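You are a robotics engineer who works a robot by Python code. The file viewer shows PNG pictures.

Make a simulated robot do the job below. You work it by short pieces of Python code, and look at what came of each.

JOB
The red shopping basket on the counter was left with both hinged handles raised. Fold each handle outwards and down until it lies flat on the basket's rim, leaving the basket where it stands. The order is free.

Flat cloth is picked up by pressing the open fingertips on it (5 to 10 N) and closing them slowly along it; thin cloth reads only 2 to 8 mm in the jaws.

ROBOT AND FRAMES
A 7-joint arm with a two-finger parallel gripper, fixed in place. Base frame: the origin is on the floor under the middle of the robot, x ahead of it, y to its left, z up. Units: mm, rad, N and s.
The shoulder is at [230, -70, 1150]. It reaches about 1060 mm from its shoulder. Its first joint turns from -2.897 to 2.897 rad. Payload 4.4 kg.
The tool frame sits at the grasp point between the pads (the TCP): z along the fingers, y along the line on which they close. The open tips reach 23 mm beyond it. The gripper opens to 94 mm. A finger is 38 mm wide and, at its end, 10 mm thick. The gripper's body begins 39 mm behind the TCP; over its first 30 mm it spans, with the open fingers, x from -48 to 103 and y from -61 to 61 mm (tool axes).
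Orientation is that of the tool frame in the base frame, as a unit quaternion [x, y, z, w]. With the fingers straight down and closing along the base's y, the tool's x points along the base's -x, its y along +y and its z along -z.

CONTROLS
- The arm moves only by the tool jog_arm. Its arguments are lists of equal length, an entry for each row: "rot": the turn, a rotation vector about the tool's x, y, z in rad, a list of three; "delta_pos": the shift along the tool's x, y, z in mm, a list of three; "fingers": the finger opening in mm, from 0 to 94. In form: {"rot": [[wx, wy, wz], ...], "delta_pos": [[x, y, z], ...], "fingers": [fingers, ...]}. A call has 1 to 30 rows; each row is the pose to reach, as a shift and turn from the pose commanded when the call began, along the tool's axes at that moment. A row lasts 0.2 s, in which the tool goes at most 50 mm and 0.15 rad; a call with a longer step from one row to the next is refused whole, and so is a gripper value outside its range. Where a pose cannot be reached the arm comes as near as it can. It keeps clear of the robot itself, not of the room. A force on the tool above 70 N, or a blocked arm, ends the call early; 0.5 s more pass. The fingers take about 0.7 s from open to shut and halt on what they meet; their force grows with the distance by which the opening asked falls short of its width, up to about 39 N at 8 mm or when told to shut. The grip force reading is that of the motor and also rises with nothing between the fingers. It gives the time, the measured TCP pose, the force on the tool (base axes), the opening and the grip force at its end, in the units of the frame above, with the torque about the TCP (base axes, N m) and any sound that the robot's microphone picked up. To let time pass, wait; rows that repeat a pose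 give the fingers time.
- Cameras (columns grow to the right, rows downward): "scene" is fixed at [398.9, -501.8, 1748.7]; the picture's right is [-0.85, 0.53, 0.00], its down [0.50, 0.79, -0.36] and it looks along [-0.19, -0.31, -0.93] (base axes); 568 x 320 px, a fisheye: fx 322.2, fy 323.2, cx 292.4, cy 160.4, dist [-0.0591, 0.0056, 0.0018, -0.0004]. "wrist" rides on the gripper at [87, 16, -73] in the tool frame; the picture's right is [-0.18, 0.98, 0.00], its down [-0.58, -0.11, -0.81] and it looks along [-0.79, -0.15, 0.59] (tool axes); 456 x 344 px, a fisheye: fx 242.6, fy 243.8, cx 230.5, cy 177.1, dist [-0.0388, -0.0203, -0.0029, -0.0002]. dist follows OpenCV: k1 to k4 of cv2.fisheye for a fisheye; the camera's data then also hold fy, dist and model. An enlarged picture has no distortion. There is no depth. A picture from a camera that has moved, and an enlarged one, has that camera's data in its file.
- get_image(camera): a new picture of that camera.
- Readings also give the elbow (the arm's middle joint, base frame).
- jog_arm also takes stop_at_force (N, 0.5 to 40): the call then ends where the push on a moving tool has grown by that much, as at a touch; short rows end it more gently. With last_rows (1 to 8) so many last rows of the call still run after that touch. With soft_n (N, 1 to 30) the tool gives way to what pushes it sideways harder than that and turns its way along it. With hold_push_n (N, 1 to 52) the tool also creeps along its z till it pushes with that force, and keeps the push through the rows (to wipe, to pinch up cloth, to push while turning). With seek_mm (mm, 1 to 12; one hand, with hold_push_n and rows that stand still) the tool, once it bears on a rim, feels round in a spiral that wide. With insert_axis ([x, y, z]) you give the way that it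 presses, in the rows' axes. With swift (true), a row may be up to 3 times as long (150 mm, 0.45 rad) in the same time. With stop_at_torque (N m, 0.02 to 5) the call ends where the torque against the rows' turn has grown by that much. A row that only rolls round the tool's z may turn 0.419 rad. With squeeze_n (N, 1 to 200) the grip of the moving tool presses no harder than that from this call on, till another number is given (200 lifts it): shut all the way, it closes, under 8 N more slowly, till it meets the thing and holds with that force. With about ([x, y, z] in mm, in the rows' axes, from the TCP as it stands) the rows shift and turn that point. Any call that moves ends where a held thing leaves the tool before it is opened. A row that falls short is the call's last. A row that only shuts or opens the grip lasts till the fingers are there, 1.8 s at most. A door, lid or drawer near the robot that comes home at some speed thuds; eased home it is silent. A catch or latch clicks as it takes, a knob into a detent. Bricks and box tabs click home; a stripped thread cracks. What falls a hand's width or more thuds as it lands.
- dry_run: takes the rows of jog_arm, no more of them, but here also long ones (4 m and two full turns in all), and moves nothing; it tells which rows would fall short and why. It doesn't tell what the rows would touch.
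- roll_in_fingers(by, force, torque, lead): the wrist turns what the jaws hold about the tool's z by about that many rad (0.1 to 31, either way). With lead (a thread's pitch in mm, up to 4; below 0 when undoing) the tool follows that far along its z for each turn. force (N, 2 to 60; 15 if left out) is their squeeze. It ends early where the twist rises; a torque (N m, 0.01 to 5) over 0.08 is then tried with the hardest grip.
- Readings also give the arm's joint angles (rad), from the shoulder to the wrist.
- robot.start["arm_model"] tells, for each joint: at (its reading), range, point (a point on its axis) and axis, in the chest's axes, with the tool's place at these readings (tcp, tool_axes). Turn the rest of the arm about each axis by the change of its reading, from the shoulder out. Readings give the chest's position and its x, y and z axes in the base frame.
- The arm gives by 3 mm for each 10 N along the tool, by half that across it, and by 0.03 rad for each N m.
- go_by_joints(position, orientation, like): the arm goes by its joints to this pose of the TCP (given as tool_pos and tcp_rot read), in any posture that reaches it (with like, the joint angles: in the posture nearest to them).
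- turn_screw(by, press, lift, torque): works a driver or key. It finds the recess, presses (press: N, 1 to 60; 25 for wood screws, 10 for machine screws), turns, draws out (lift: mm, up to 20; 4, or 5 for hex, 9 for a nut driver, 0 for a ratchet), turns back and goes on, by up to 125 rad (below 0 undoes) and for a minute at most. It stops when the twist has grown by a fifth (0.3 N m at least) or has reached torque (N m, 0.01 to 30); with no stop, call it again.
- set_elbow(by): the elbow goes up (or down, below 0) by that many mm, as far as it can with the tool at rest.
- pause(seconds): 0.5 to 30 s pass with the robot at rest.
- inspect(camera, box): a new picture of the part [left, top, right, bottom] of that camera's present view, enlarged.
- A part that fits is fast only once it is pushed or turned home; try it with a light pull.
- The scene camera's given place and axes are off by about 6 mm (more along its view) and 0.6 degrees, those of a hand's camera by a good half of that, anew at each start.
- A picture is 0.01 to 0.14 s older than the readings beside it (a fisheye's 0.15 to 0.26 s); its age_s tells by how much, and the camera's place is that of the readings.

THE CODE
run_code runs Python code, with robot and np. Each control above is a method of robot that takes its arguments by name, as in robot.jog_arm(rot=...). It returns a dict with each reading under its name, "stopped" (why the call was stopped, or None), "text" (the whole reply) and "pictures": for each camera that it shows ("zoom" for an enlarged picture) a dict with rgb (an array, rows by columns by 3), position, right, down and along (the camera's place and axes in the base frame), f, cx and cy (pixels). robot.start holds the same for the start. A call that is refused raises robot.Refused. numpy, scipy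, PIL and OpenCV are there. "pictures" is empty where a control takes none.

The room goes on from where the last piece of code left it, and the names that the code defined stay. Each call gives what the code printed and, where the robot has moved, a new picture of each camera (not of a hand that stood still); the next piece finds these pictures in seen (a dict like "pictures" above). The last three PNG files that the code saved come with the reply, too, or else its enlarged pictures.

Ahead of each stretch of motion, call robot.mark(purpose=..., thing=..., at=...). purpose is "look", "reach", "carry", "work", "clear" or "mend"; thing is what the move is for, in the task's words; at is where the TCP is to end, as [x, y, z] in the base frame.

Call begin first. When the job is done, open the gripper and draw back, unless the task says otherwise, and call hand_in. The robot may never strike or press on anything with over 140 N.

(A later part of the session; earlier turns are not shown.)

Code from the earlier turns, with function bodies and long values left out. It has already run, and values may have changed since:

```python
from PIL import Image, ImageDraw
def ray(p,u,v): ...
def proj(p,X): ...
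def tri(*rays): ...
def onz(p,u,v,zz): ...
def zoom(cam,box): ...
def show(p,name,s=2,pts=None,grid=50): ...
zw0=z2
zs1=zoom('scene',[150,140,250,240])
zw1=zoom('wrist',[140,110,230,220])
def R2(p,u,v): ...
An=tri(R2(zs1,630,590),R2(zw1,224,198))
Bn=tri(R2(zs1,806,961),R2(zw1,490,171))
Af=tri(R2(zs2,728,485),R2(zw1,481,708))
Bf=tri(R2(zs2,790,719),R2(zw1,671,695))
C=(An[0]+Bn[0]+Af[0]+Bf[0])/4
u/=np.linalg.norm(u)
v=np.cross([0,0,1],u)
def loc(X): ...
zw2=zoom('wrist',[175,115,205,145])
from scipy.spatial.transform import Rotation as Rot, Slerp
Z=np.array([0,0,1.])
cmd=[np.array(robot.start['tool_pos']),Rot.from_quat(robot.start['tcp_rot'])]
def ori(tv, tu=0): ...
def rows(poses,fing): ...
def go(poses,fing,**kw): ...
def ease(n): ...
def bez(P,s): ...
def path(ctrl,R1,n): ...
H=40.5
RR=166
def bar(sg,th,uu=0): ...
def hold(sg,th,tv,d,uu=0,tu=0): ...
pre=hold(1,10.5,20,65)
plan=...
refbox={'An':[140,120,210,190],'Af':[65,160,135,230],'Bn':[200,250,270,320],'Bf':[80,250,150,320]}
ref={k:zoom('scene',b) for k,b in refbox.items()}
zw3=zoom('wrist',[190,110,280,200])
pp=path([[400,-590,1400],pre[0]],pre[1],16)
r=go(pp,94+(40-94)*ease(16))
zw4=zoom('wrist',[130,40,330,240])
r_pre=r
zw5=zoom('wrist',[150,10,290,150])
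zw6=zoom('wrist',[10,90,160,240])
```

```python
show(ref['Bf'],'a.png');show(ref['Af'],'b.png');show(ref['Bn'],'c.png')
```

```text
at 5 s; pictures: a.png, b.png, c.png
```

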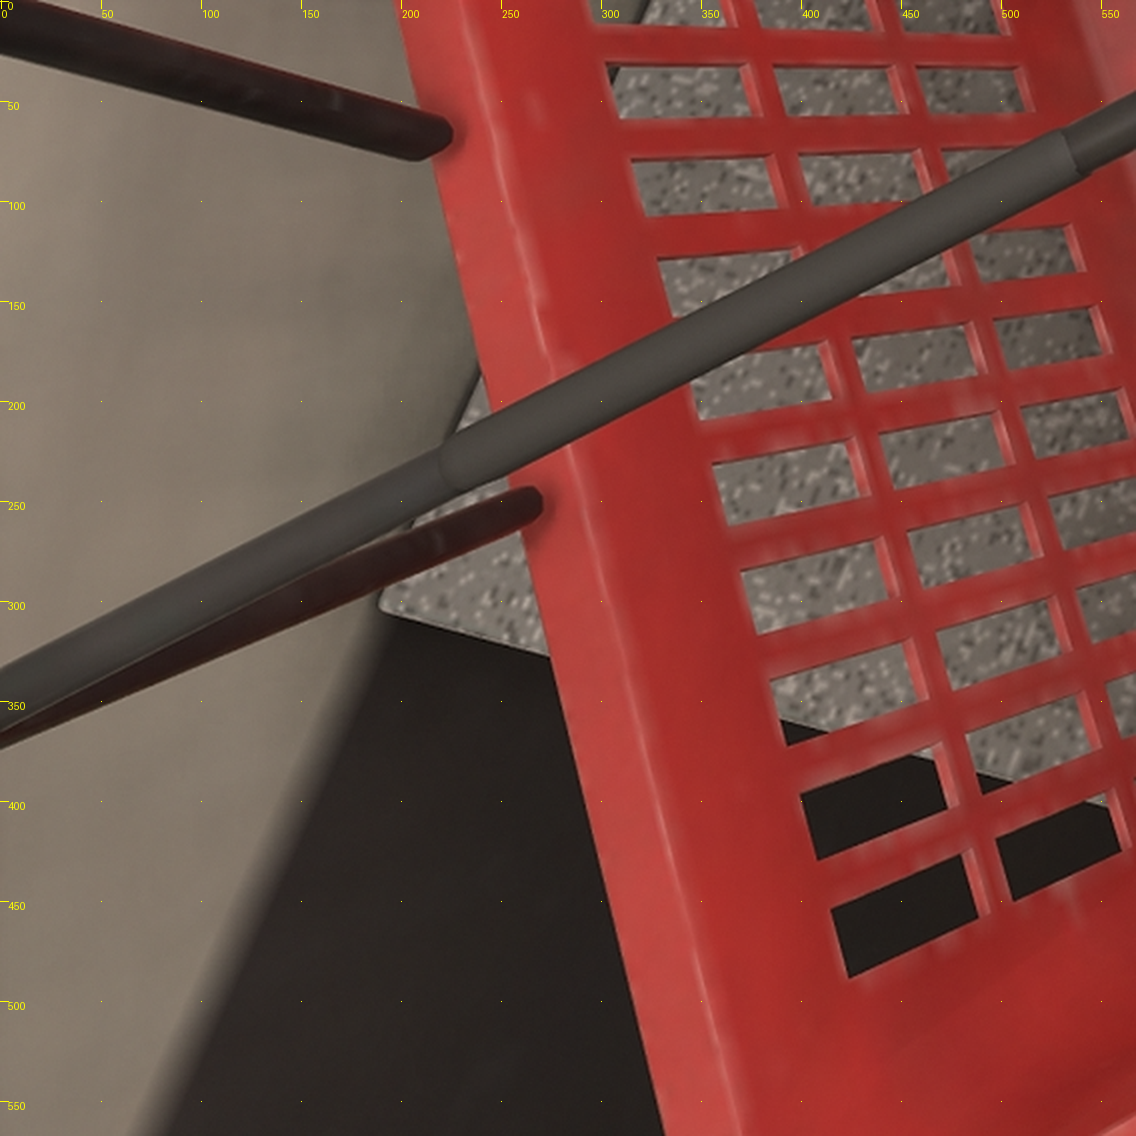

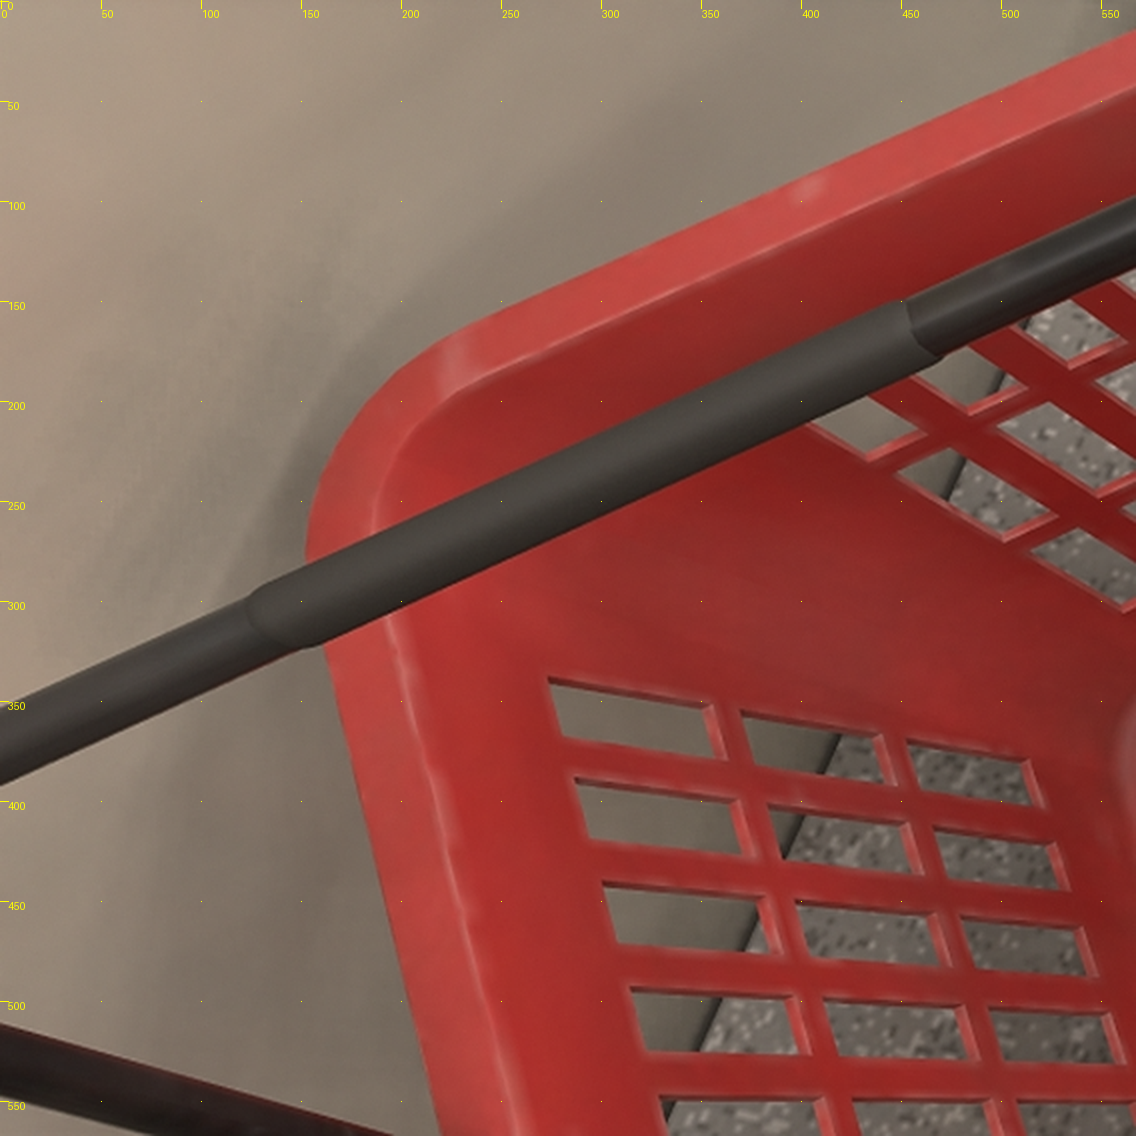

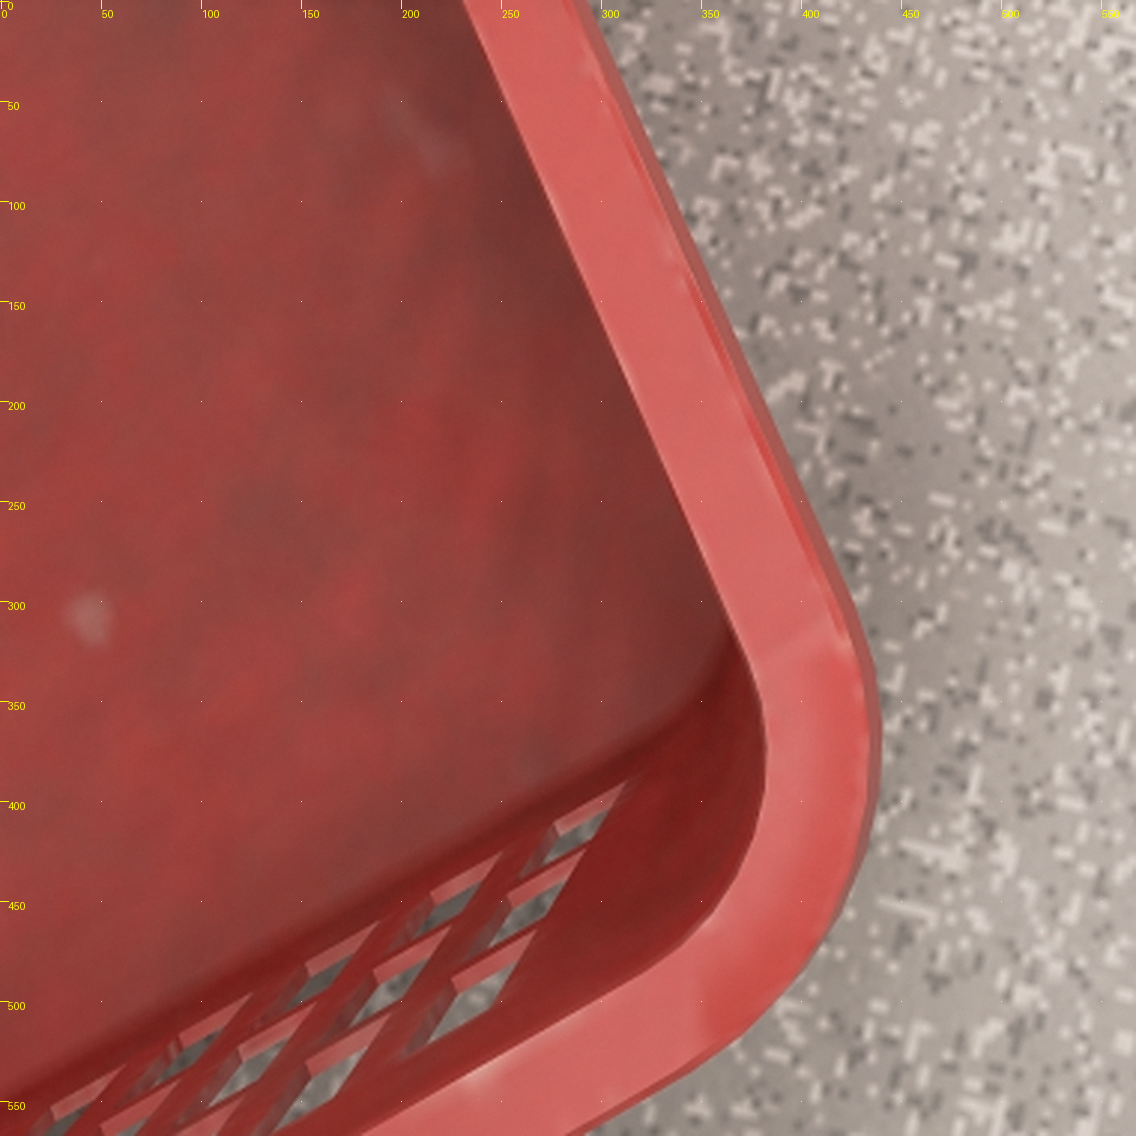

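```python
from scipy.optimize import least_squares
T0=(np.array(robot.start['tool_pos']),Rot.from_quat(robot.start['tcp_rot'])); T1=(np.array(r_pre['tool_pos']),Rot.from_quat(r_pre['tcp_rot']))
S_='s';W_='w'
obs=[('hB',S_,ref['Bf'],848,979),('hB',W_,zw3,527,704),('hB',W_,zw5,598,575),
('hA',S_,ref['Af'],547,676),('hA',W_,zw1,239,626),('hA',W_,zw6,652,447),
('sp',S_,ref['Bn'],90,619),('sp',W_,zw3,497,207),('sp',W_,zw5,225,52),
('sBn',S_,ref['Bf'],1076,152),('sBn',W_,zw5,412,238),('sBn',W_,zw1,623,825),
('sBf',S_,ref['Bf'],457,463),('sBf',W_,zw5,561,888),
('sAn',S_,ref['Af'],926,328),('sAn',W_,zw6,251,333),('sAn',W_,zw1,152,848),
('sAf',S_,ref['Af'],277,616),('sAf',W_,zw6,659,613),
('Bf',W_,zw5,341,794),('Bf',S_,ref['Bf'],528,505),('Bf',W_,zw3,201,853),
('Af',S_,ref['Bf'],426,138),('Af',W_,zw1,481,708),
('An',S_,zs1,630,588),('An',W_,zw1,224,197),('Bn',S_,zs1,804,961),('Bn',W_,zw2,412,427)]
lobs=[('Bi',W_,zw3,667,230),('Bi',W_,zw3,683,730),('Bi',W_,zw5,778,20),('Bi',W_,zw5,781,480),('Bi',S_,ref['Bn'],380,1124),('Bi',S_,ref['Bn'],650,968),
('Bo',W_,zw3,724,240),('Bo',W_,zw3,728,730),('Bo',W_,zw5,828,20),('Bo',W_,zw5,823,470),
('Ai',S_,ref['Af'],500,372),('Ai',S_,ref['Af'],1120,97),('Ao',S_,ref['Af'],490,317),('Ao',S_,ref['Af'],1120,38),
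('Fi',W_,zw3,100,828),('Fi',W_,zw3,600,795),('Fi',S_,ref['Bf'],470,30),('Fi',S_,ref['Bf'],740,1120),('Fi',W_,zw5,330,768),('Fi',W_,zw5,680,626),('Fi',S_,ref['Af'],400,660),
('Fo',W_,zw3,100,851),('Fo',W_,zw3,580,818),('Fo',S_,ref['Bf'],398,20),('Fo',S_,ref['Bf'],663,1120),('Fo',W_,zw5,400,773),('Fo',W_,zw5,680,664),('Fo',S_,ref['Af'],330,670),('Fo',W_,zw6,650,524),('Fo',W_,zw6,820,457),
('Ni',W_,zw3,50,191),('Ni',W_,zw3,530,150),('Ni',S_,ref['Bn'],472,20),('Ni',S_,ref['Bn'],725,600),('Ni',S_,zs1,390,110),('Ni',S_,zs1,825,1120),
('No',W_,zw3,50,146),('No',W_,zw3,530,100)]
fobs=[(T1,zw4,1,-39.3/2,249,359),(T1,zw4,-1,-39.3/2,341,560),(T1,zw4,1,39.3/2,594,298),(T0,zw0,1,-47,137,317),(T0,zw0,-1,-47,293,543)]
names='cx cy hz yaw W H R tA tB S hu hv hh spu spv spz rz Li Lo Wi Wo xt fo'.split()
x0=np.r_[[607,-703,1157,-4,141,40.5,166,9,10.5,48,130,150,-40,-20,90,-225,-5,197,212,134,149,12,0],np.zeros(12)]
def cam(p,k,x):
    e=x[-12:-6] if k=='s' else x[-6:]
    M=np.stack([p['right'],p['down'],p['along']],1); M2=M@Rot.from_rotvec(np.radians(e[3:])).as_matrix()
    q=dict(p); q.update(position=p['position']+M@e[:3],right=M2[:,0],down=M2[:,1],along=M2[:,2]); return q
def model(x):
    m=dict(zip(names,x)); Rb=Rot.from_euler('z',m['yaw'],degrees=True); c=np.array([m['cx'],m['cy'],m['hz']])
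    f=lambda *a:c+Rb.apply(a)
    P={'hB':f(m['hu'],m['hv'],m['hh']),'hA':f(m['hu'],-m['hv'],m['hh']),'sp':f(m['spu'],m['spv'],m['spz'])}
    for h,sg in(('A',-1),('B',1)):
        t=np.radians(m['t'+h])
        for e,s2 in(('n',-1),('f',1)):
            P[h+e]=f(s2*m['W'],sg*m['H'],0);P['s'+h+e]=f(s2*m['S'],sg*(m['H']+m['R']*np.sin(t)),m['R']*np.cos(t))
    uu=Rb.apply([1,0,0]);vv=Rb.apply([0,1,0]);L={}
    for e in 'io':
        L['A'+e]=(f(0,-m['L'+e],m['rz']),uu);L['B'+e]=(f(0,m['L'+e],m['rz']),uu);L['F'+e]=(f(m['W'+e],0,m['rz']),vv);L['N'+e]=(f(-m['W'+e],0,m['rz']),vv)
    return m,P,L
def res(x):
    m,P,L=model(x);o_=[]
    for n,k,p,a,b in obs:
        o,d=R2(cam(p,k,x),a,b); o_+=list(np.cross(P[n]-o,d)/0.7)
    for n,k,p,a,b in lobs:
        o,d=R2(cam(p,k,x),a,b); nn=np.cross(d,L[n][1]); o_.append((L[n][0]-o)@nn/np.linalg.norm(nn)/0.8)
    for T,p,sx,y,a,b in fobs:
        o,d=R2(cam(p,'w',x),a,b); o_+=list(np.cross(T[0]+T[1].apply([sx*m['xt'],y+np.sign(y)*m['fo'],23])-o,d)/1.0)
    return np.r_[o_,m['fo']/1,x[-12:]/np.array([4,4,6,.4,.4,.4,2,2,3,.25,.25,.25])]
sol=least_squares(res,x0,loss='soft_l1'); xs=sol.x; sd=np.sqrt(np.diag(np.linalg.inv(sol.jac.T@sol.jac)))
print({n:(round(a,1),round(b,1)) for n,a,b in zip(names,xs.tolist(),sd.tolist())}); print(np.round(xs[-12:],2).tolist()); print(res(xs))
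```

```text
{'cx': (620.5, 2.3), 'cy': (-705.6, 1.0), 'hz': (1150.0, 2.4), 'yaw': (-4.3, 0.1), 'W': (144.6, 0.5), 'H': (41.0, 0.3), 'R': (166.4, 1.0), 'tA': (9.8, 0.4), 'tB': (10.2, 0.2), 'S': (47.8, 0.4), 'hu': (131.9, 0.9), 'hv': (151.1, 0.6), 'hh': (-42.1, 1.1), 'spu': (-15.7, 1.4), 'spv': (115.7, 0.9), 'spz': (-119.1, 2.3), 'rz': (-7.1, 0.6), 'Li': (201.4, 0.7), 'Lo': (214.7, 0.7), 'Wi': (136.8, 0.4), 'Wo': (150.9, 0.5), 'xt': (18.6, 0.9), 'fo': (1.1, 0.8)}
[-2.44, 0.46, -0.7, -0.21, -0.51, 0.04, 1.28, 0.1, 10.06, -0.14, 0.04, 0.16]
[  0.8   0.2   0.4  -0.2   0.1  -0.3  -0.3   0.7  -0.   -0.3  -0.2  -0.1
   0.4  -0.4   0.9  -0.4  -0.2  -0.2  -0.   13.2  -1.6  41.8  -0.6  38.
 -35.5  -0.6  -7.    0.3  -0.4   0.2   1.    0.1   0.3  -0.4  -1.3  -0.1
  -0.7  -0.7  -0.2   0.2  -3.7  -0.2   0.6   0.6  -0.1   0.8   0.7  -0.4
   1.4   0.5   1.8  -0.8   0.5  -0.9   0.    2.   -1.7   0.6   0.2   0.4
  -0.1   1.5  -0.5  -0.5  -0.1  -0.7  -0.8  -1.6   0.2  -0.4  -0.1  -0.5
  -0.3  -1.8   0.7   0.3   0.2   0.2   0.5   0.8  -0.1  -0.4   0.8  -0.7
  -0.6  -0.9   0.3   0.1   0.6   0.4  -0.2  -0.1  -0.3   1.1  -0.3   0.5
  -0.2   0.3   0.1   0.3  -0.    0.   -2.1  -0.1  -0.9   0.2   1.1   0.4
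   1.    0.1  -0.2   0.3  -1.3  -1.1   0.6   0.   -0.5  -0.1  -0.6  -0.7
  -0.    0.5  -0.   -0.7   0.    0.2  -0.7   0.3  -0.1  -0.2  -0.1  -0.5
   1.   -1.   -0.6   0.6  -1.    1.1  -0.6   0.1  -0.1  -0.5  -1.3   0.1
   0.6   0.1   3.4  -0.6   0.2   0.6]
at 5 s; pictures: none, as the robot has not moved
```

```python
obs=[o for o in obs if not(o[0]=='sp' and o[2] is zw3)]
fall=list(fobs); out={}
for nm,fo in(('fingers',fall),('none',[])):
    fobs=fo
    sol=least_squares(res,x0,loss='soft_l1'); xs=sol.x; out[nm]=xs; sd=np.sqrt(np.diag(np.linalg.pinv(sol.jac.T@sol.jac)))
    print(nm,sol.cost,{n:(round(a,1),round(b,1)) for n,a,b in zip(names,xs.tolist(),sd.tolist())}); print(np.round(xs[-12:],2).tolist()); print(res(xs))
    m,P,L=model(xs); print('bar in tool',T1[1].inv().apply(P['sBn']-T1[0]),T1[1].inv().apply(P['sBf']-T1[0]))
for T,p,sx,y,a,b in fall:
    o,d=R2(p,a,b); o=T[1].inv().apply(o-T[0]); d=T[1].inv().apply(d); print(o,'on y',o+d*(y-o[1])/d[1],'on z',o+d*(23-o[2])/d[2])
zw7=zoom('wrist',[150,85,250,185]); show(zw7,'a.png')
```

```text
fingers 29.55995497749193 {'cx': (620.4, 2.3), 'cy': (-705.2, 1.0), 'hz': (1150.3, 2.4), 'yaw': (-4.3, 0.1), 'W': (144.7, 0.5), 'H': (41.0, 0.3), 'R': (166.3, 1.0), 'tA': (9.9, 0.4), 'tB': (10.1, 0.2), 'S': (47.8, 0.4), 'hu': (132.0, 0.9), 'hv': (151.1, 0.6), 'hh': (-42.2, 1.1), 'spu': (8.6, 1.6), 'spv': (103.5, 0.7), 'spz': (-235.8, 5.6), 'rz': (-7.1, 0.6), 'Li': (201.3, 0.7), 'Lo': (214.7, 0.7), 'Wi': (136.8, 0.4), 'Wo': (150.9, 0.4), 'xt': (18.6, 0.9), 'fo': (1.1, 0.8)}
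[-2.21, 0.17, -1.11, -0.23, -0.51, 0.01, 1.21, 0.13, 9.87, -0.16, 0.09, 0.18]
[ 0.8  0.3  0.4 -0.1 -0.1 -0.1 -0.5  0.7 -0.1 -0.3 -0.1 -0.1  0.6 -0.4
  1.2 -0.5 -0.2 -0.2 -0.1  0.3 -0.1  0.1 -0.3 -0.   0.3 -0.3  0.2  0.7
  0.1  0.3 -0.4 -1.3  0.1 -0.6 -0.7 -0.2  0.1 -3.7 -0.4  0.6  0.6 -0.1
  0.8  0.7 -0.4  1.5  0.4  2.1 -0.8  0.5 -0.8 -0.   2.  -1.8  0.4  0.2
  0.3 -0.   1.6 -0.5 -0.4 -0.1 -0.5 -0.8 -1.5  0.1 -0.2 -0.1 -0.3 -0.5
 -1.7  0.6  0.4  0.1  0.2  0.4  0.9 -0.2 -0.3  0.7 -0.6 -0.5 -0.7  0.2
  0.   0.6  0.4 -0.1  0.  -0.5  0.9 -0.4  0.4 -0.1  0.3  0.1  0.2  0.1
  0.2 -2.1 -0.1 -0.8  0.2  0.9  0.5  1.   0.  -0.3  0.3 -1.3 -1.1  0.6
 -0.1 -0.4  0.1 -0.6 -0.6 -0.1  0.5 -0.  -0.7  0.   0.2 -0.7  0.3 -0.
 -0.2 -0.1 -0.5  1.  -1.  -0.6  0.5 -1.   1.1 -0.6  0.  -0.2 -0.6 -1.3
  0.   0.6  0.1  3.3 -0.6  0.4  0.7]
bar in tool [33.2 -4.8 71.8] [-62.5  -4.9  71.7]
code10:6: RuntimeWarning: invalid value encountered in sqrt
  sol=least_squares(res,x0,loss='soft_l1'); xs=sol.x; out[nm]=xs; sd=np.sqrt(np.diag(np.linalg.pinv(sol.jac.T@sol.jac)))
none 23.37858811568605 {'cx': (612.5, 3.1), 'cy': (-708.9, 2.5), 'hz': (1154.0, 2.5), 'yaw': (-4.3, 0.2), 'W': (144.4, 0.5), 'H': (41.0, 0.3), 'R': (166.8, 1.0), 'tA': (9.7, 0.4), 'tB': (10.1, 0.2), 'S': (47.6, 0.4), 'hu': (131.5, 0.9), 'hv': (150.9, 0.6), 'hh': (-42.1, 1.1), 'spu': (7.5, 1.6), 'spv': (103.2, 0.7), 'spz': (-233.9, 5.6), 'rz': (-7.2, 0.6), 'Li': (201.3, 0.7), 'Lo': (214.8, 0.7), 'Wi': (136.5, 0.4), 'Wo': (150.6, 0.5), 'xt': (14.1, nan), 'fo': (-0.0, 1.0)}
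[0.88, -6.1, -2.51, -0.09, -0.36, 0.09, -2.3, 0.61, 1.74, -0.03, -0.05, 0.21]
[ 0.6  0.3  0.3 -0.  -0.1  0.  -0.4  0.8 -0.1 -0.3 -0.1 -0.1  0.4 -0.4
  1.  -0.4 -0.2 -0.1 -0.1  0.2 -0.   0.1 -0.2 -0.   0.4 -0.5  0.3  0.6
  0.   0.2 -0.3 -1.3  0.1 -0.5 -0.9 -0.  -0.1 -3.7 -0.5  0.6  0.5 -0.1
  0.6  0.6 -0.4  1.3  0.6  1.6 -0.7  0.4 -0.7  0.   2.1 -1.8  0.5  0.3
  0.4 -0.1  1.7 -0.6 -0.4 -0.1 -0.6 -0.7 -1.4  0.2 -0.3 -0.1 -0.4 -0.5
 -1.6  0.6  0.2  0.2  0.1  0.3  0.9 -0.2 -0.4  0.7 -0.6 -0.2 -0.7  0.3
 -0.   0.4  0.3  0.1 -0.  -0.5  0.8 -0.3  0.4  0.   0.3 -0.   0.1  0.1
  0.2 -2.   0.  -0.8  0.   0.8  0.5  1.   0.1 -0.2  0.4 -1.3 -1.1  0.5
 -0.1 -0.4  0.  -0.4 -0.6 -0.   0.5 -0.   0.2 -1.5 -0.4 -0.2 -0.9  0.2
 -1.1  0.3  0.6 -0.1 -0.2  0.8]
bar in tool [40.5 -7.1 66.5] [-54.8  -7.3  66.3]
[ 86.6  16.5 -73.4] on y [ 27.8 -19.6  15. ] on z [ 22.4 -22.9  23. ]
[ 86.6  16.5 -73.4] on y [ -9.4 -19.6  16. ] on z [-17.  -22.5  23. ]
[ 86.6  16.5 -73.4] on y [42.2 19.6 -6. ] on z [23.1 21.  23. ]
[ 87.7  15.1 -72. ] on y [ 29.9 -47.   15. ] on z [ 24.6 -52.8  23. ]
[ 87.7  15.1 -72. ] on y [ -6.4 -47.   14.7] on z [-15.4 -52.9  23. ]
at 5 s; pictures: a.png
```

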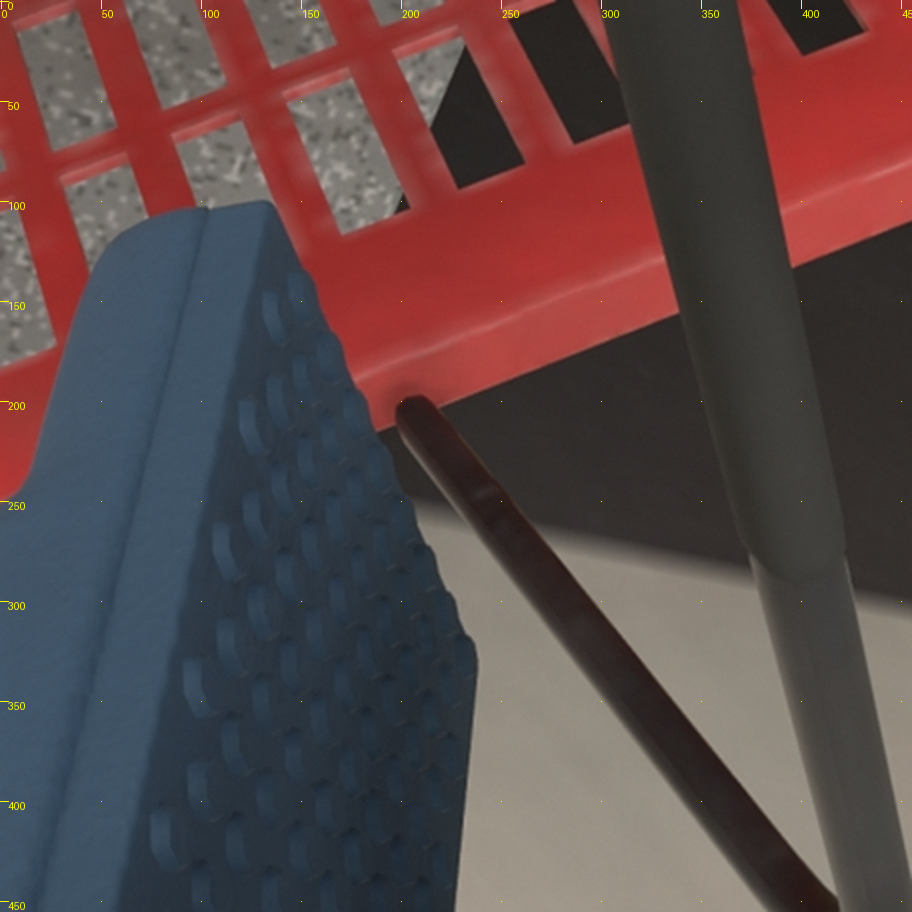

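```python
obs=[o for o in obs if not(o[0]=='sBf' and o[2] is zw5)]+[('sBf',W_,zw7,794,546),('Bf',W_,zw7,414,412)]
def camM(p): return np.stack([p['right'],p['down'],p['along']],1)
Rct=Rot.concatenate([T0[1].inv()*Rot.from_matrix(camM(zw0)),T1[1].inv()*Rot.from_matrix(camM(zw4))]).mean()
print(np.round(Rct.as_matrix().T,3).tolist())
def toolof(p):
    R=Rot.from_matrix(camM(p))*Rct.inv(); return (p['position']-R.apply([87,16,-73]),R)
fobs=[(toolof(p),p,sx,y,a,b) for T,p,sx,y,a,b in fall]
extra=[]
def res2(x):
    r=res(x); r[-4]*=3/6; r[-10]*=6/10
    return np.r_[r,(x[names.index('xt')]-18.7)/0.4,np.concatenate([f(x) for f in extra]) if extra else []]
def fit():
    global xs,m,P,L,C,u,v,H,RR
    sol=least_squares(res2,xs,loss='soft_l1'); xs=sol.x; sd=np.sqrt(np.diag(np.linalg.pinv(sol.jac.T@sol.jac)))
    print(sol.cost,{n:(round(a,1),round(b,1)) for n,a,b in zip(names,xs.tolist(),sd.tolist())}); print(np.round(xs[-12:],2).tolist())
    m,P,L=model(xs); C=xs[:3].copy(); u=L['Ai'][1]; v=L['Fi'][1]; H=m['H'];RR=m['R']
xs=out['fingers']; fit(); print(res2(xs))
Tt=toolof(zw4); print(Tt[0],T1[0],cmd[0]); print('bar in tool',Tt[1].inv().apply(P['sBn']-Tt[0]),Tt[1].inv().apply(P['sBf']-Tt[0]))
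# sleeve and tube radius
for a,b in[(369,265),(459,240),(425,500),(516,500),(340,135),(430,120)]:
    o,d=R2(cam(zw5,'w',xs),a,b); nn=np.cross(d,u); print((P['sBn']-o)@nn/np.linalg.norm(nn))
```

```text
[[-0.184, 0.983, 0.001], [-0.582, -0.108, -0.806], [-0.792, -0.149, 0.592]]
23.198243521647157 {'cx': (620.0, 1.8), 'cy': (-704.8, 0.9), 'hz': (1150.5, 2.1), 'yaw': (-4.3, 0.1), 'W': (144.7, 0.4), 'H': (41.0, 0.3), 'R': (166.1, 0.9), 'tA': (10.0, 0.4), 'tB': (10.2, 0.2), 'S': (47.7, 0.4), 'hu': (132.1, 0.9), 'hv': (151.1, 0.6), 'hh': (-42.2, 1.1), 'spu': (8.7, 1.5), 'spv': (103.5, 0.7), 'spz': (-235.4, 5.6), 'rz': (-7.0, 0.6), 'Li': (201.3, 0.7), 'Lo': (214.7, 0.7), 'Wi': (136.8, 0.4), 'Wo': (151.0, 0.5), 'xt': (18.8, 0.4), 'fo': (1.0, 0.7)}
[-1.42, 0.3, -1.13, -0.24, -0.53, 0.03, 1.42, 0.11, 9.51, -0.15, 0.09, 0.21]
[ 0.8  0.3  0.4 -0.1 -0.1 -0.1 -0.5  0.5 -0.2 -0.3 -0.1 -0.1  0.7 -0.3
  1.2 -0.6 -0.2 -0.2 -0.1  0.3 -0.1  0.1 -0.3 -0.   0.2 -0.1  0.1  0.5
  0.   0.2 -0.6 -1.5 -0.1 -0.8 -1.  -0.2  0.7  0.7 -0.2  0.6  0.6 -0.4
  1.4  0.3  2.1 -0.8  0.2 -0.6 -0.2  1.5 -1.5  0.3 -0.   0.3 -0.   1.6
 -0.5 -0.4 -0.1 -0.5 -0.8 -1.5  0.1 -0.2 -0.  -0.3 -0.5 -1.7  0.6  0.4
  0.1  0.3  0.4  0.9 -0.2 -0.3  0.7 -0.5  0.3 -0.2  0.3  0.   0.1  0.
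 -0.5 -0.7  0.2  0.   0.6  0.5 -0.1  0.1 -0.5  0.9 -0.3  0.5 -0.1  0.3
  0.2  0.2  0.1  0.2 -2.2 -0.3 -0.9  0.3  1.   0.5  1.1 -0.1 -0.5  0.4
 -1.3 -1.2  0.6 -0.1 -0.4  0.1 -0.7 -0.6 -0.1  0.4 -0.2  0.  -0.1  0.1
  0.3  0.1 -0.1  0.4  0.1 -0.4 -0.1 -0.1 -0.5 -0.6 -0.1  1.  -0.4  0.1
 -0.1 -0.6 -1.3  0.1  0.7  0.1  1.6 -0.6  0.4  0.8  0.2]
[ 610.1 -654.  1383.7] [ 609.6 -654.3 1383.1] [ 611.  -654.8 1381.2]
bar in tool [33.9 -4.9 72.5] [-61.4  -5.1  72.4]
-4.69807432333589
5.194033319936674
-5.3418574782540285
5.73311841143265
-4.227289850636498
4.739546136425607
at 5 s; pictures: none, as the robot has not moved
```

```python
off=np.array([-0.8,0.4,1.6])
def cm(pose): return (pose[0]-off,pose[1])
g=cm(hold(1,m['tB'],20,16,-5))
pp=path([g[0]-g[1].apply([0,0,25]),g[0]],g[1],5)
robot.mark(purpose='reach',thing='near handle of the red shopping basket',at=g[0].tolist())
r=go(pp+[g,g],[40,38,34,30,26,20,0],squeeze_n=8)
r_g=r
zw8=zoom('wrist',[160,70,320,230]); show(cam(zw8,'w',xs),'a.png',pts=[P['sBn'],P['sBf'],P['Bf'],P['Af'],P['hB']]+[bar(1,m['tB'],x) for x in range(-40,100,20)])
```

```text
t: 7.2
tool_pos: [619.3, -640.6, 1327.0]
tcp_rot: [0.036, 0.984, 0.172, 0.004]
ft_force: [0.7, -0.9, -0.2]
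mean force: [0.36, -0.25, -0.17]
ft_torque: [-0.08, 0.0, -0.07]
width: 9.5
gripper_force: 5.8
joint angles: [1.117, 0.67, 0.192, 0.998, 0.098, 1.752, -0.871]
elbow: [379.1, -358.0, 1489.5]
joints allow a turn about the tool's z of: [4.189, -2.618]
chest position: [231.2, -1.5, 1149.5]
chest axes: [[1.0, 0.0, -0.0012], [0.0, 1.0, 0.0013], [0.0012, -0.0013, 1.0]]
at 7 s; pictures: scene, wrist, a.png
```

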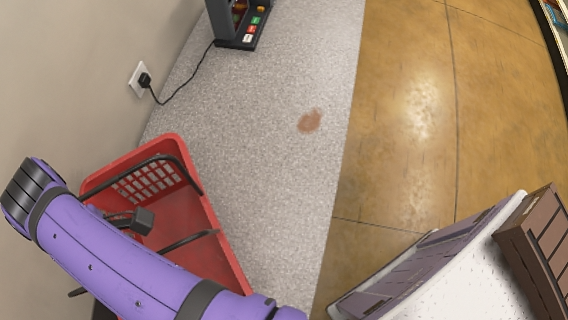

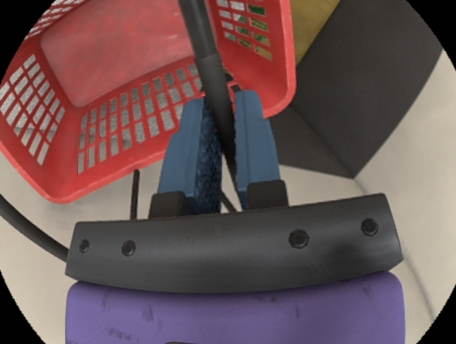

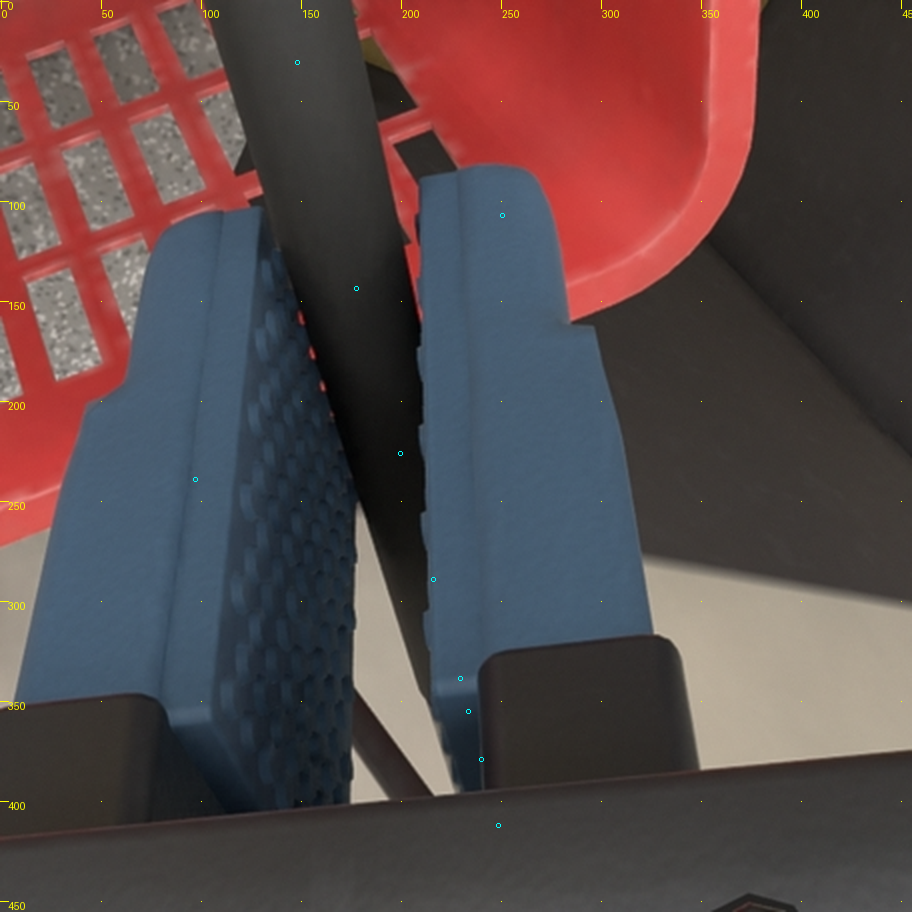

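```python
def tray(p,a,b):
    T=toolof(p); o,d=R2(cam(p,'w',xs),a,b); return T[1].inv().apply(o-T[0]),T[1].inv().apply(d)
def tz(p,a,b,zz):
    o,d=tray(p,a,b); return o+d*(zz-o[2])/d[2]
Tt=toolof(zw8); print('pred bar in tool',Tt[1].inv().apply(P['sBn']-Tt[0]))
print('tips',tz(zw8,261,207,23),tz(zw8,420,177,23))
for zz in(16,20,23):
    print(zz,[tz(zw8,a,b,zz) for a,b in[(213,10),(352,10),(255,170),(403,240),(400,625)]])
zw9=zoom('wrist',[170,30,270,130]); show(cam(zw9,'w',xs),'a.png',pts=[P['sBn'],P['hB']])
zw10=zoom('wrist',[30,100,160,230]); show(cam(zw10,'w',xs),'b.png',pts=[P['Af'],P['hA'],P['sAf'],P['sAn']])
zs5=zoom('scene',[90,190,170,270]); show(cam(zs5,'s',xs),'c.png',pts=[P['sBn'],Tt[0]+Tt[1].apply([87,16,-73])])
```

```text
pred bar in tool [42.7  0.7 15.4]
tips [18.9 -7.  23. ] [19.2  7.  23. ]
16 [array([39.3, -4.1, 16. ]), array([37.6,  5.3, 16. ]), array([26.8, -4.7, 16. ]), array([18.4,  5.3, 16. ]), array([-34. ,  -4.6,  16. ])]
20 [array([37.4, -5.1, 20. ]), array([35.6,  4.7, 20. ]), array([24.3, -5.7, 20. ]), array([15.5,  4.8, 20. ]), array([-39.4,  -5.6,  20. ])]
23 [array([36. , -5.8, 23. ]), array([34.1,  4.4, 23. ]), array([22.5, -6.5, 23. ]), array([13.3,  4.4, 23. ]), array([-43.4,  -6.4,  23. ])]
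at 7 s; pictures: a.png, b.png, c.png
```

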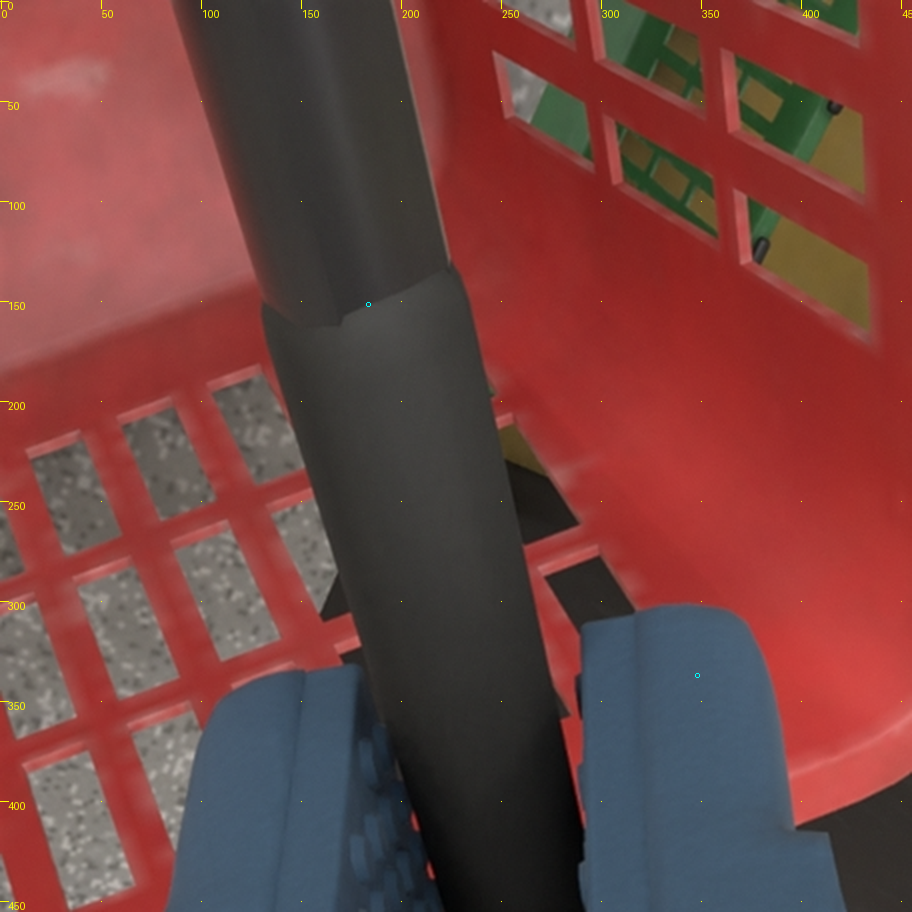

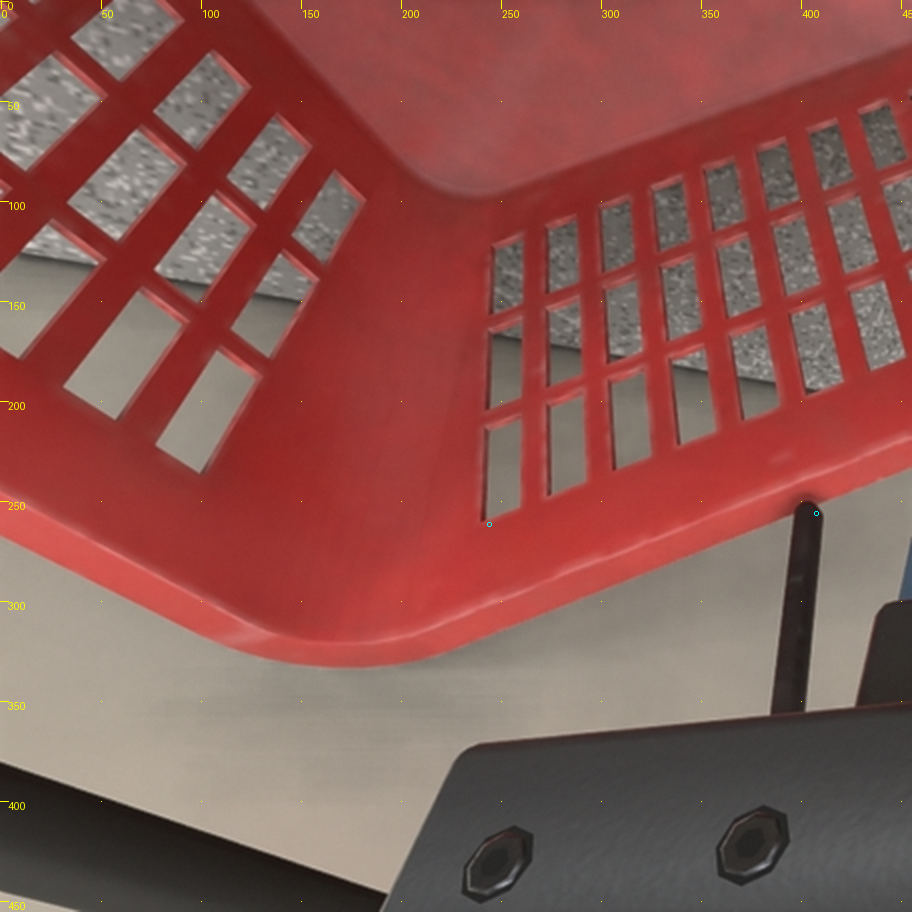

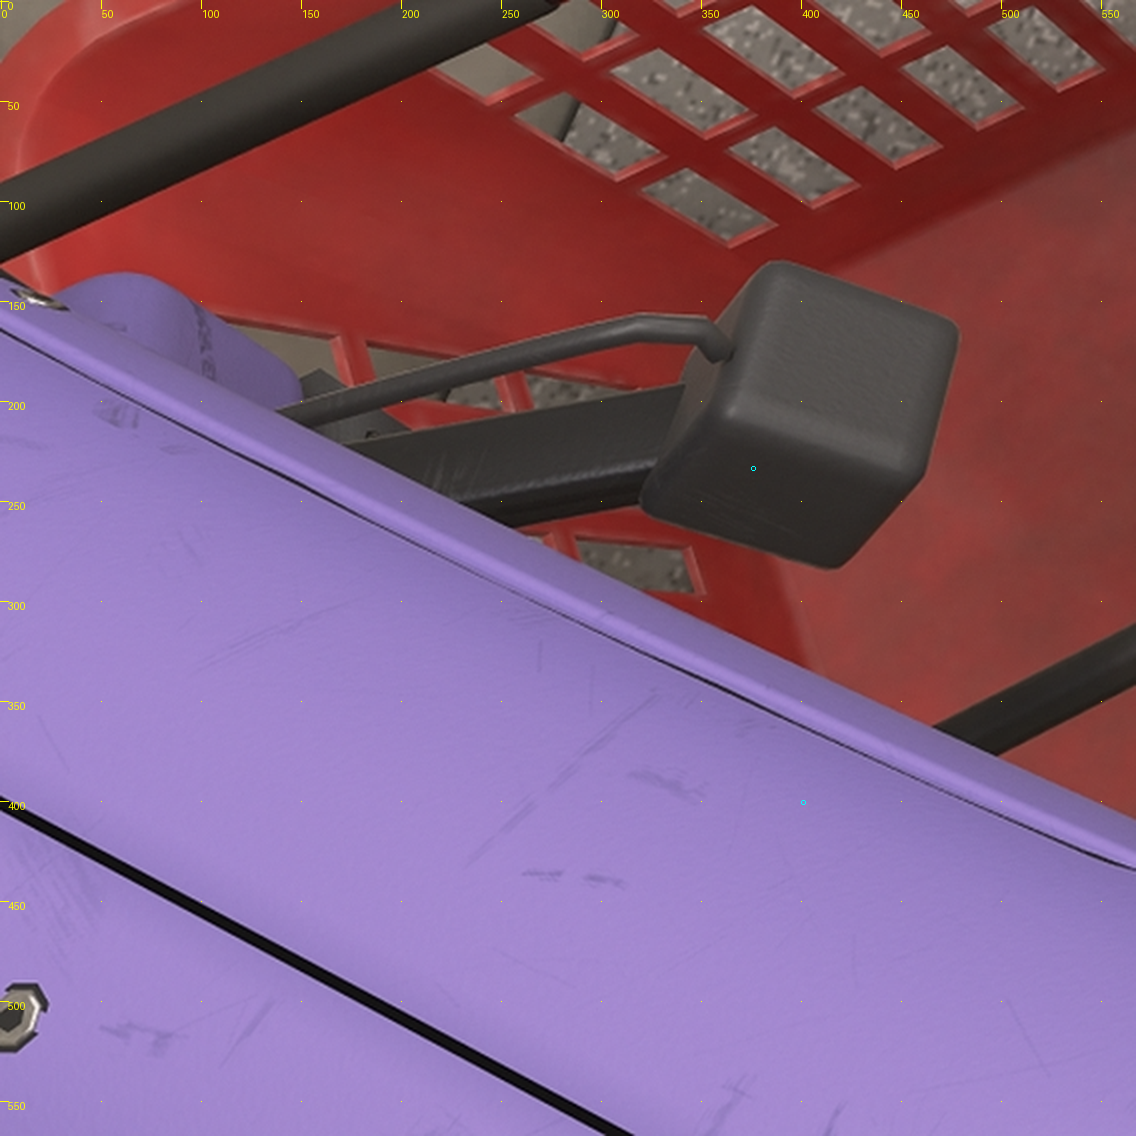

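```python
thB0=m['tB']
def tvB(th): return 20-32*(th-thB0)/(90-thB0)
def arcB(th): return cm(hold(1,th,tvB(th),16,-5))
robot.mark(purpose='work',thing='near handle of the red shopping basket',at=arcB(90)[0].tolist())
r=go([arcB(t) for t in np.linspace(thB0,34,9)[1:]],0,stop_at_force=5)
def shift(k):
    n=zoom('scene',refbox[k]); Image.fromarray(np.hstack([ref[k]['rgb'],n['rgb'],np.clip(3*np.abs(n['rgb'].astype(int)-ref[k]['rgb']),0,255)]).astype(np.uint8)).save('s_'+k+'.png')
shift('An')
```

```text
t: 10.5
tool_pos: [622.6, -574.3, 1303.4]
tcp_rot: [0.037, 0.995, 0.089, 0.004]
ft_force: [-0.9, 0.2, -0.3]
ft_torque: [-0.1, 0.1, 0.06]
width: 10.2
gripper_force: 8.6
joint angles: [1.059, 0.48, 0.178, 1.358, 0.04, 1.44, -0.829]
elbow: [360.2, -285.3, 1544.2]
joints allow a turn about the tool's z of: [4.538, -2.967]
chest position: [231.1, -1.2, 1149.5]
chest axes: [[1.0, 0.0, -0.0012], [0.0, 1.0, 0.0011], [0.0012, -0.0011, 1.0]]
at 10 s; pictures: scene, wrist, s_An.png
```

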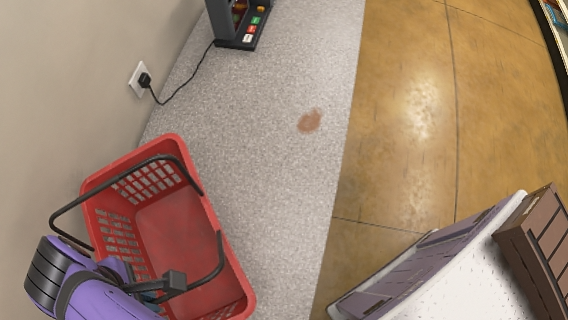

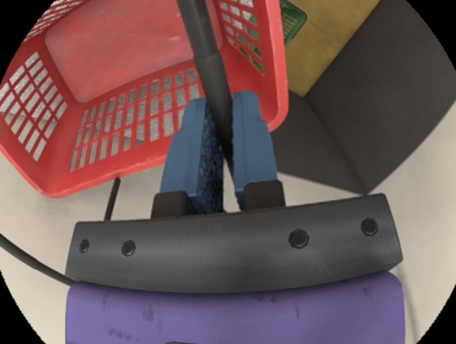

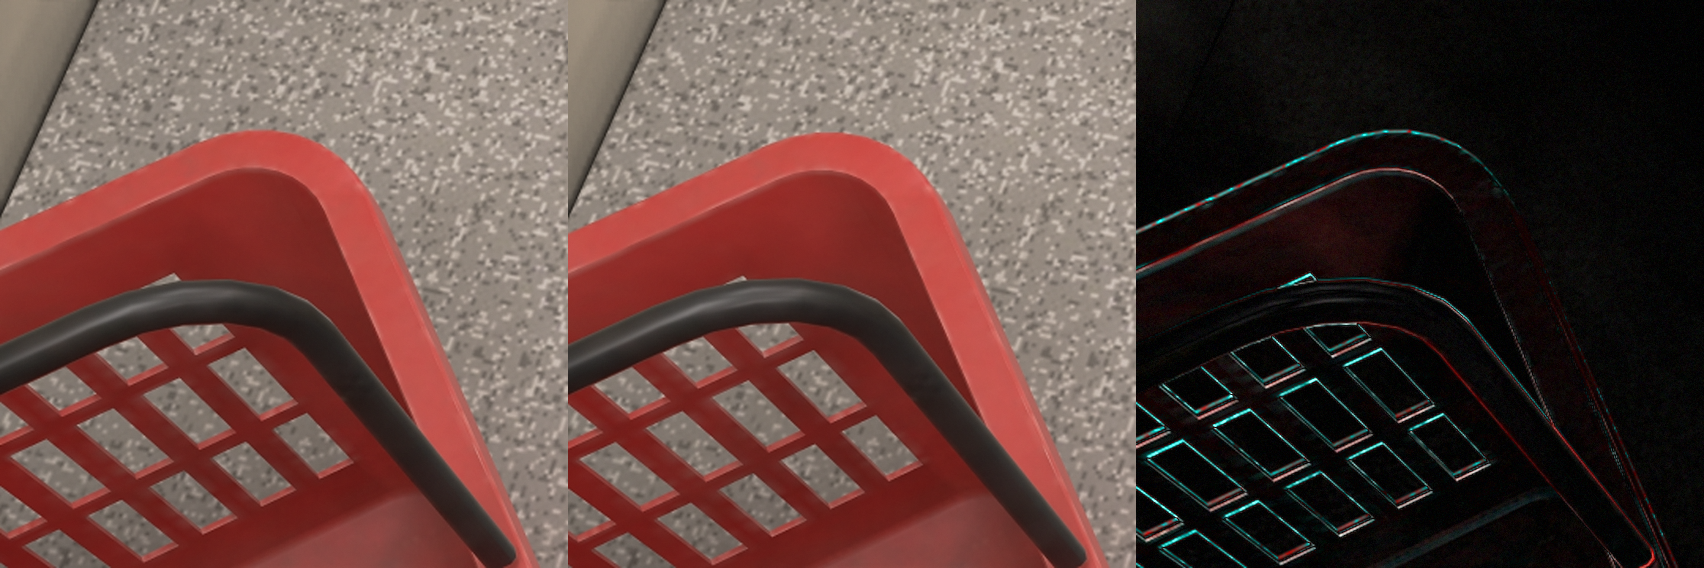

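```python
ths=list(np.linspace(34,84,18)[1:])+[85.5,86.7,87.7,88.5,89.2,89.7,90]
r=go([arcB(t) for t in ths],0,stop_at_force=5)
shift('An')
zw11=zoom('wrist',[140,20,320,200]); show(zw11,'a.png')
print(loc(toolof(zw11)[0]+toolof(zw11)[1].apply([0,0,16])))
```

```text
t: 18.3
tool_pos: [628.3, -494.5, 1163.9]
tcp_rot: [0.039, 0.994, -0.103, -0.004]
ft_force: [-0.3, -1.2, 0.3]
ft_torque: [-0.04, 0.03, 0.02]
width: 10.1
gripper_force: 7.7
joint angles: [0.857, 0.379, 0.112, 1.88, -0.291, 0.775, -0.482]
elbow: [372.4, -227.4, 1568.1]
joints allow a turn about the tool's z of: [4.712, -3.142]
chest position: [231.2, -1.1, 1149.5]
chest axes: [[1.0, 0.0, -0.0012], [0.0, 1.0, 0.0009], [0.0012, -0.0009, 1.0]]
[ -5.7 208.5  -2.6]
at 18 s; pictures: scene, wrist, s_An.png, a.png
```

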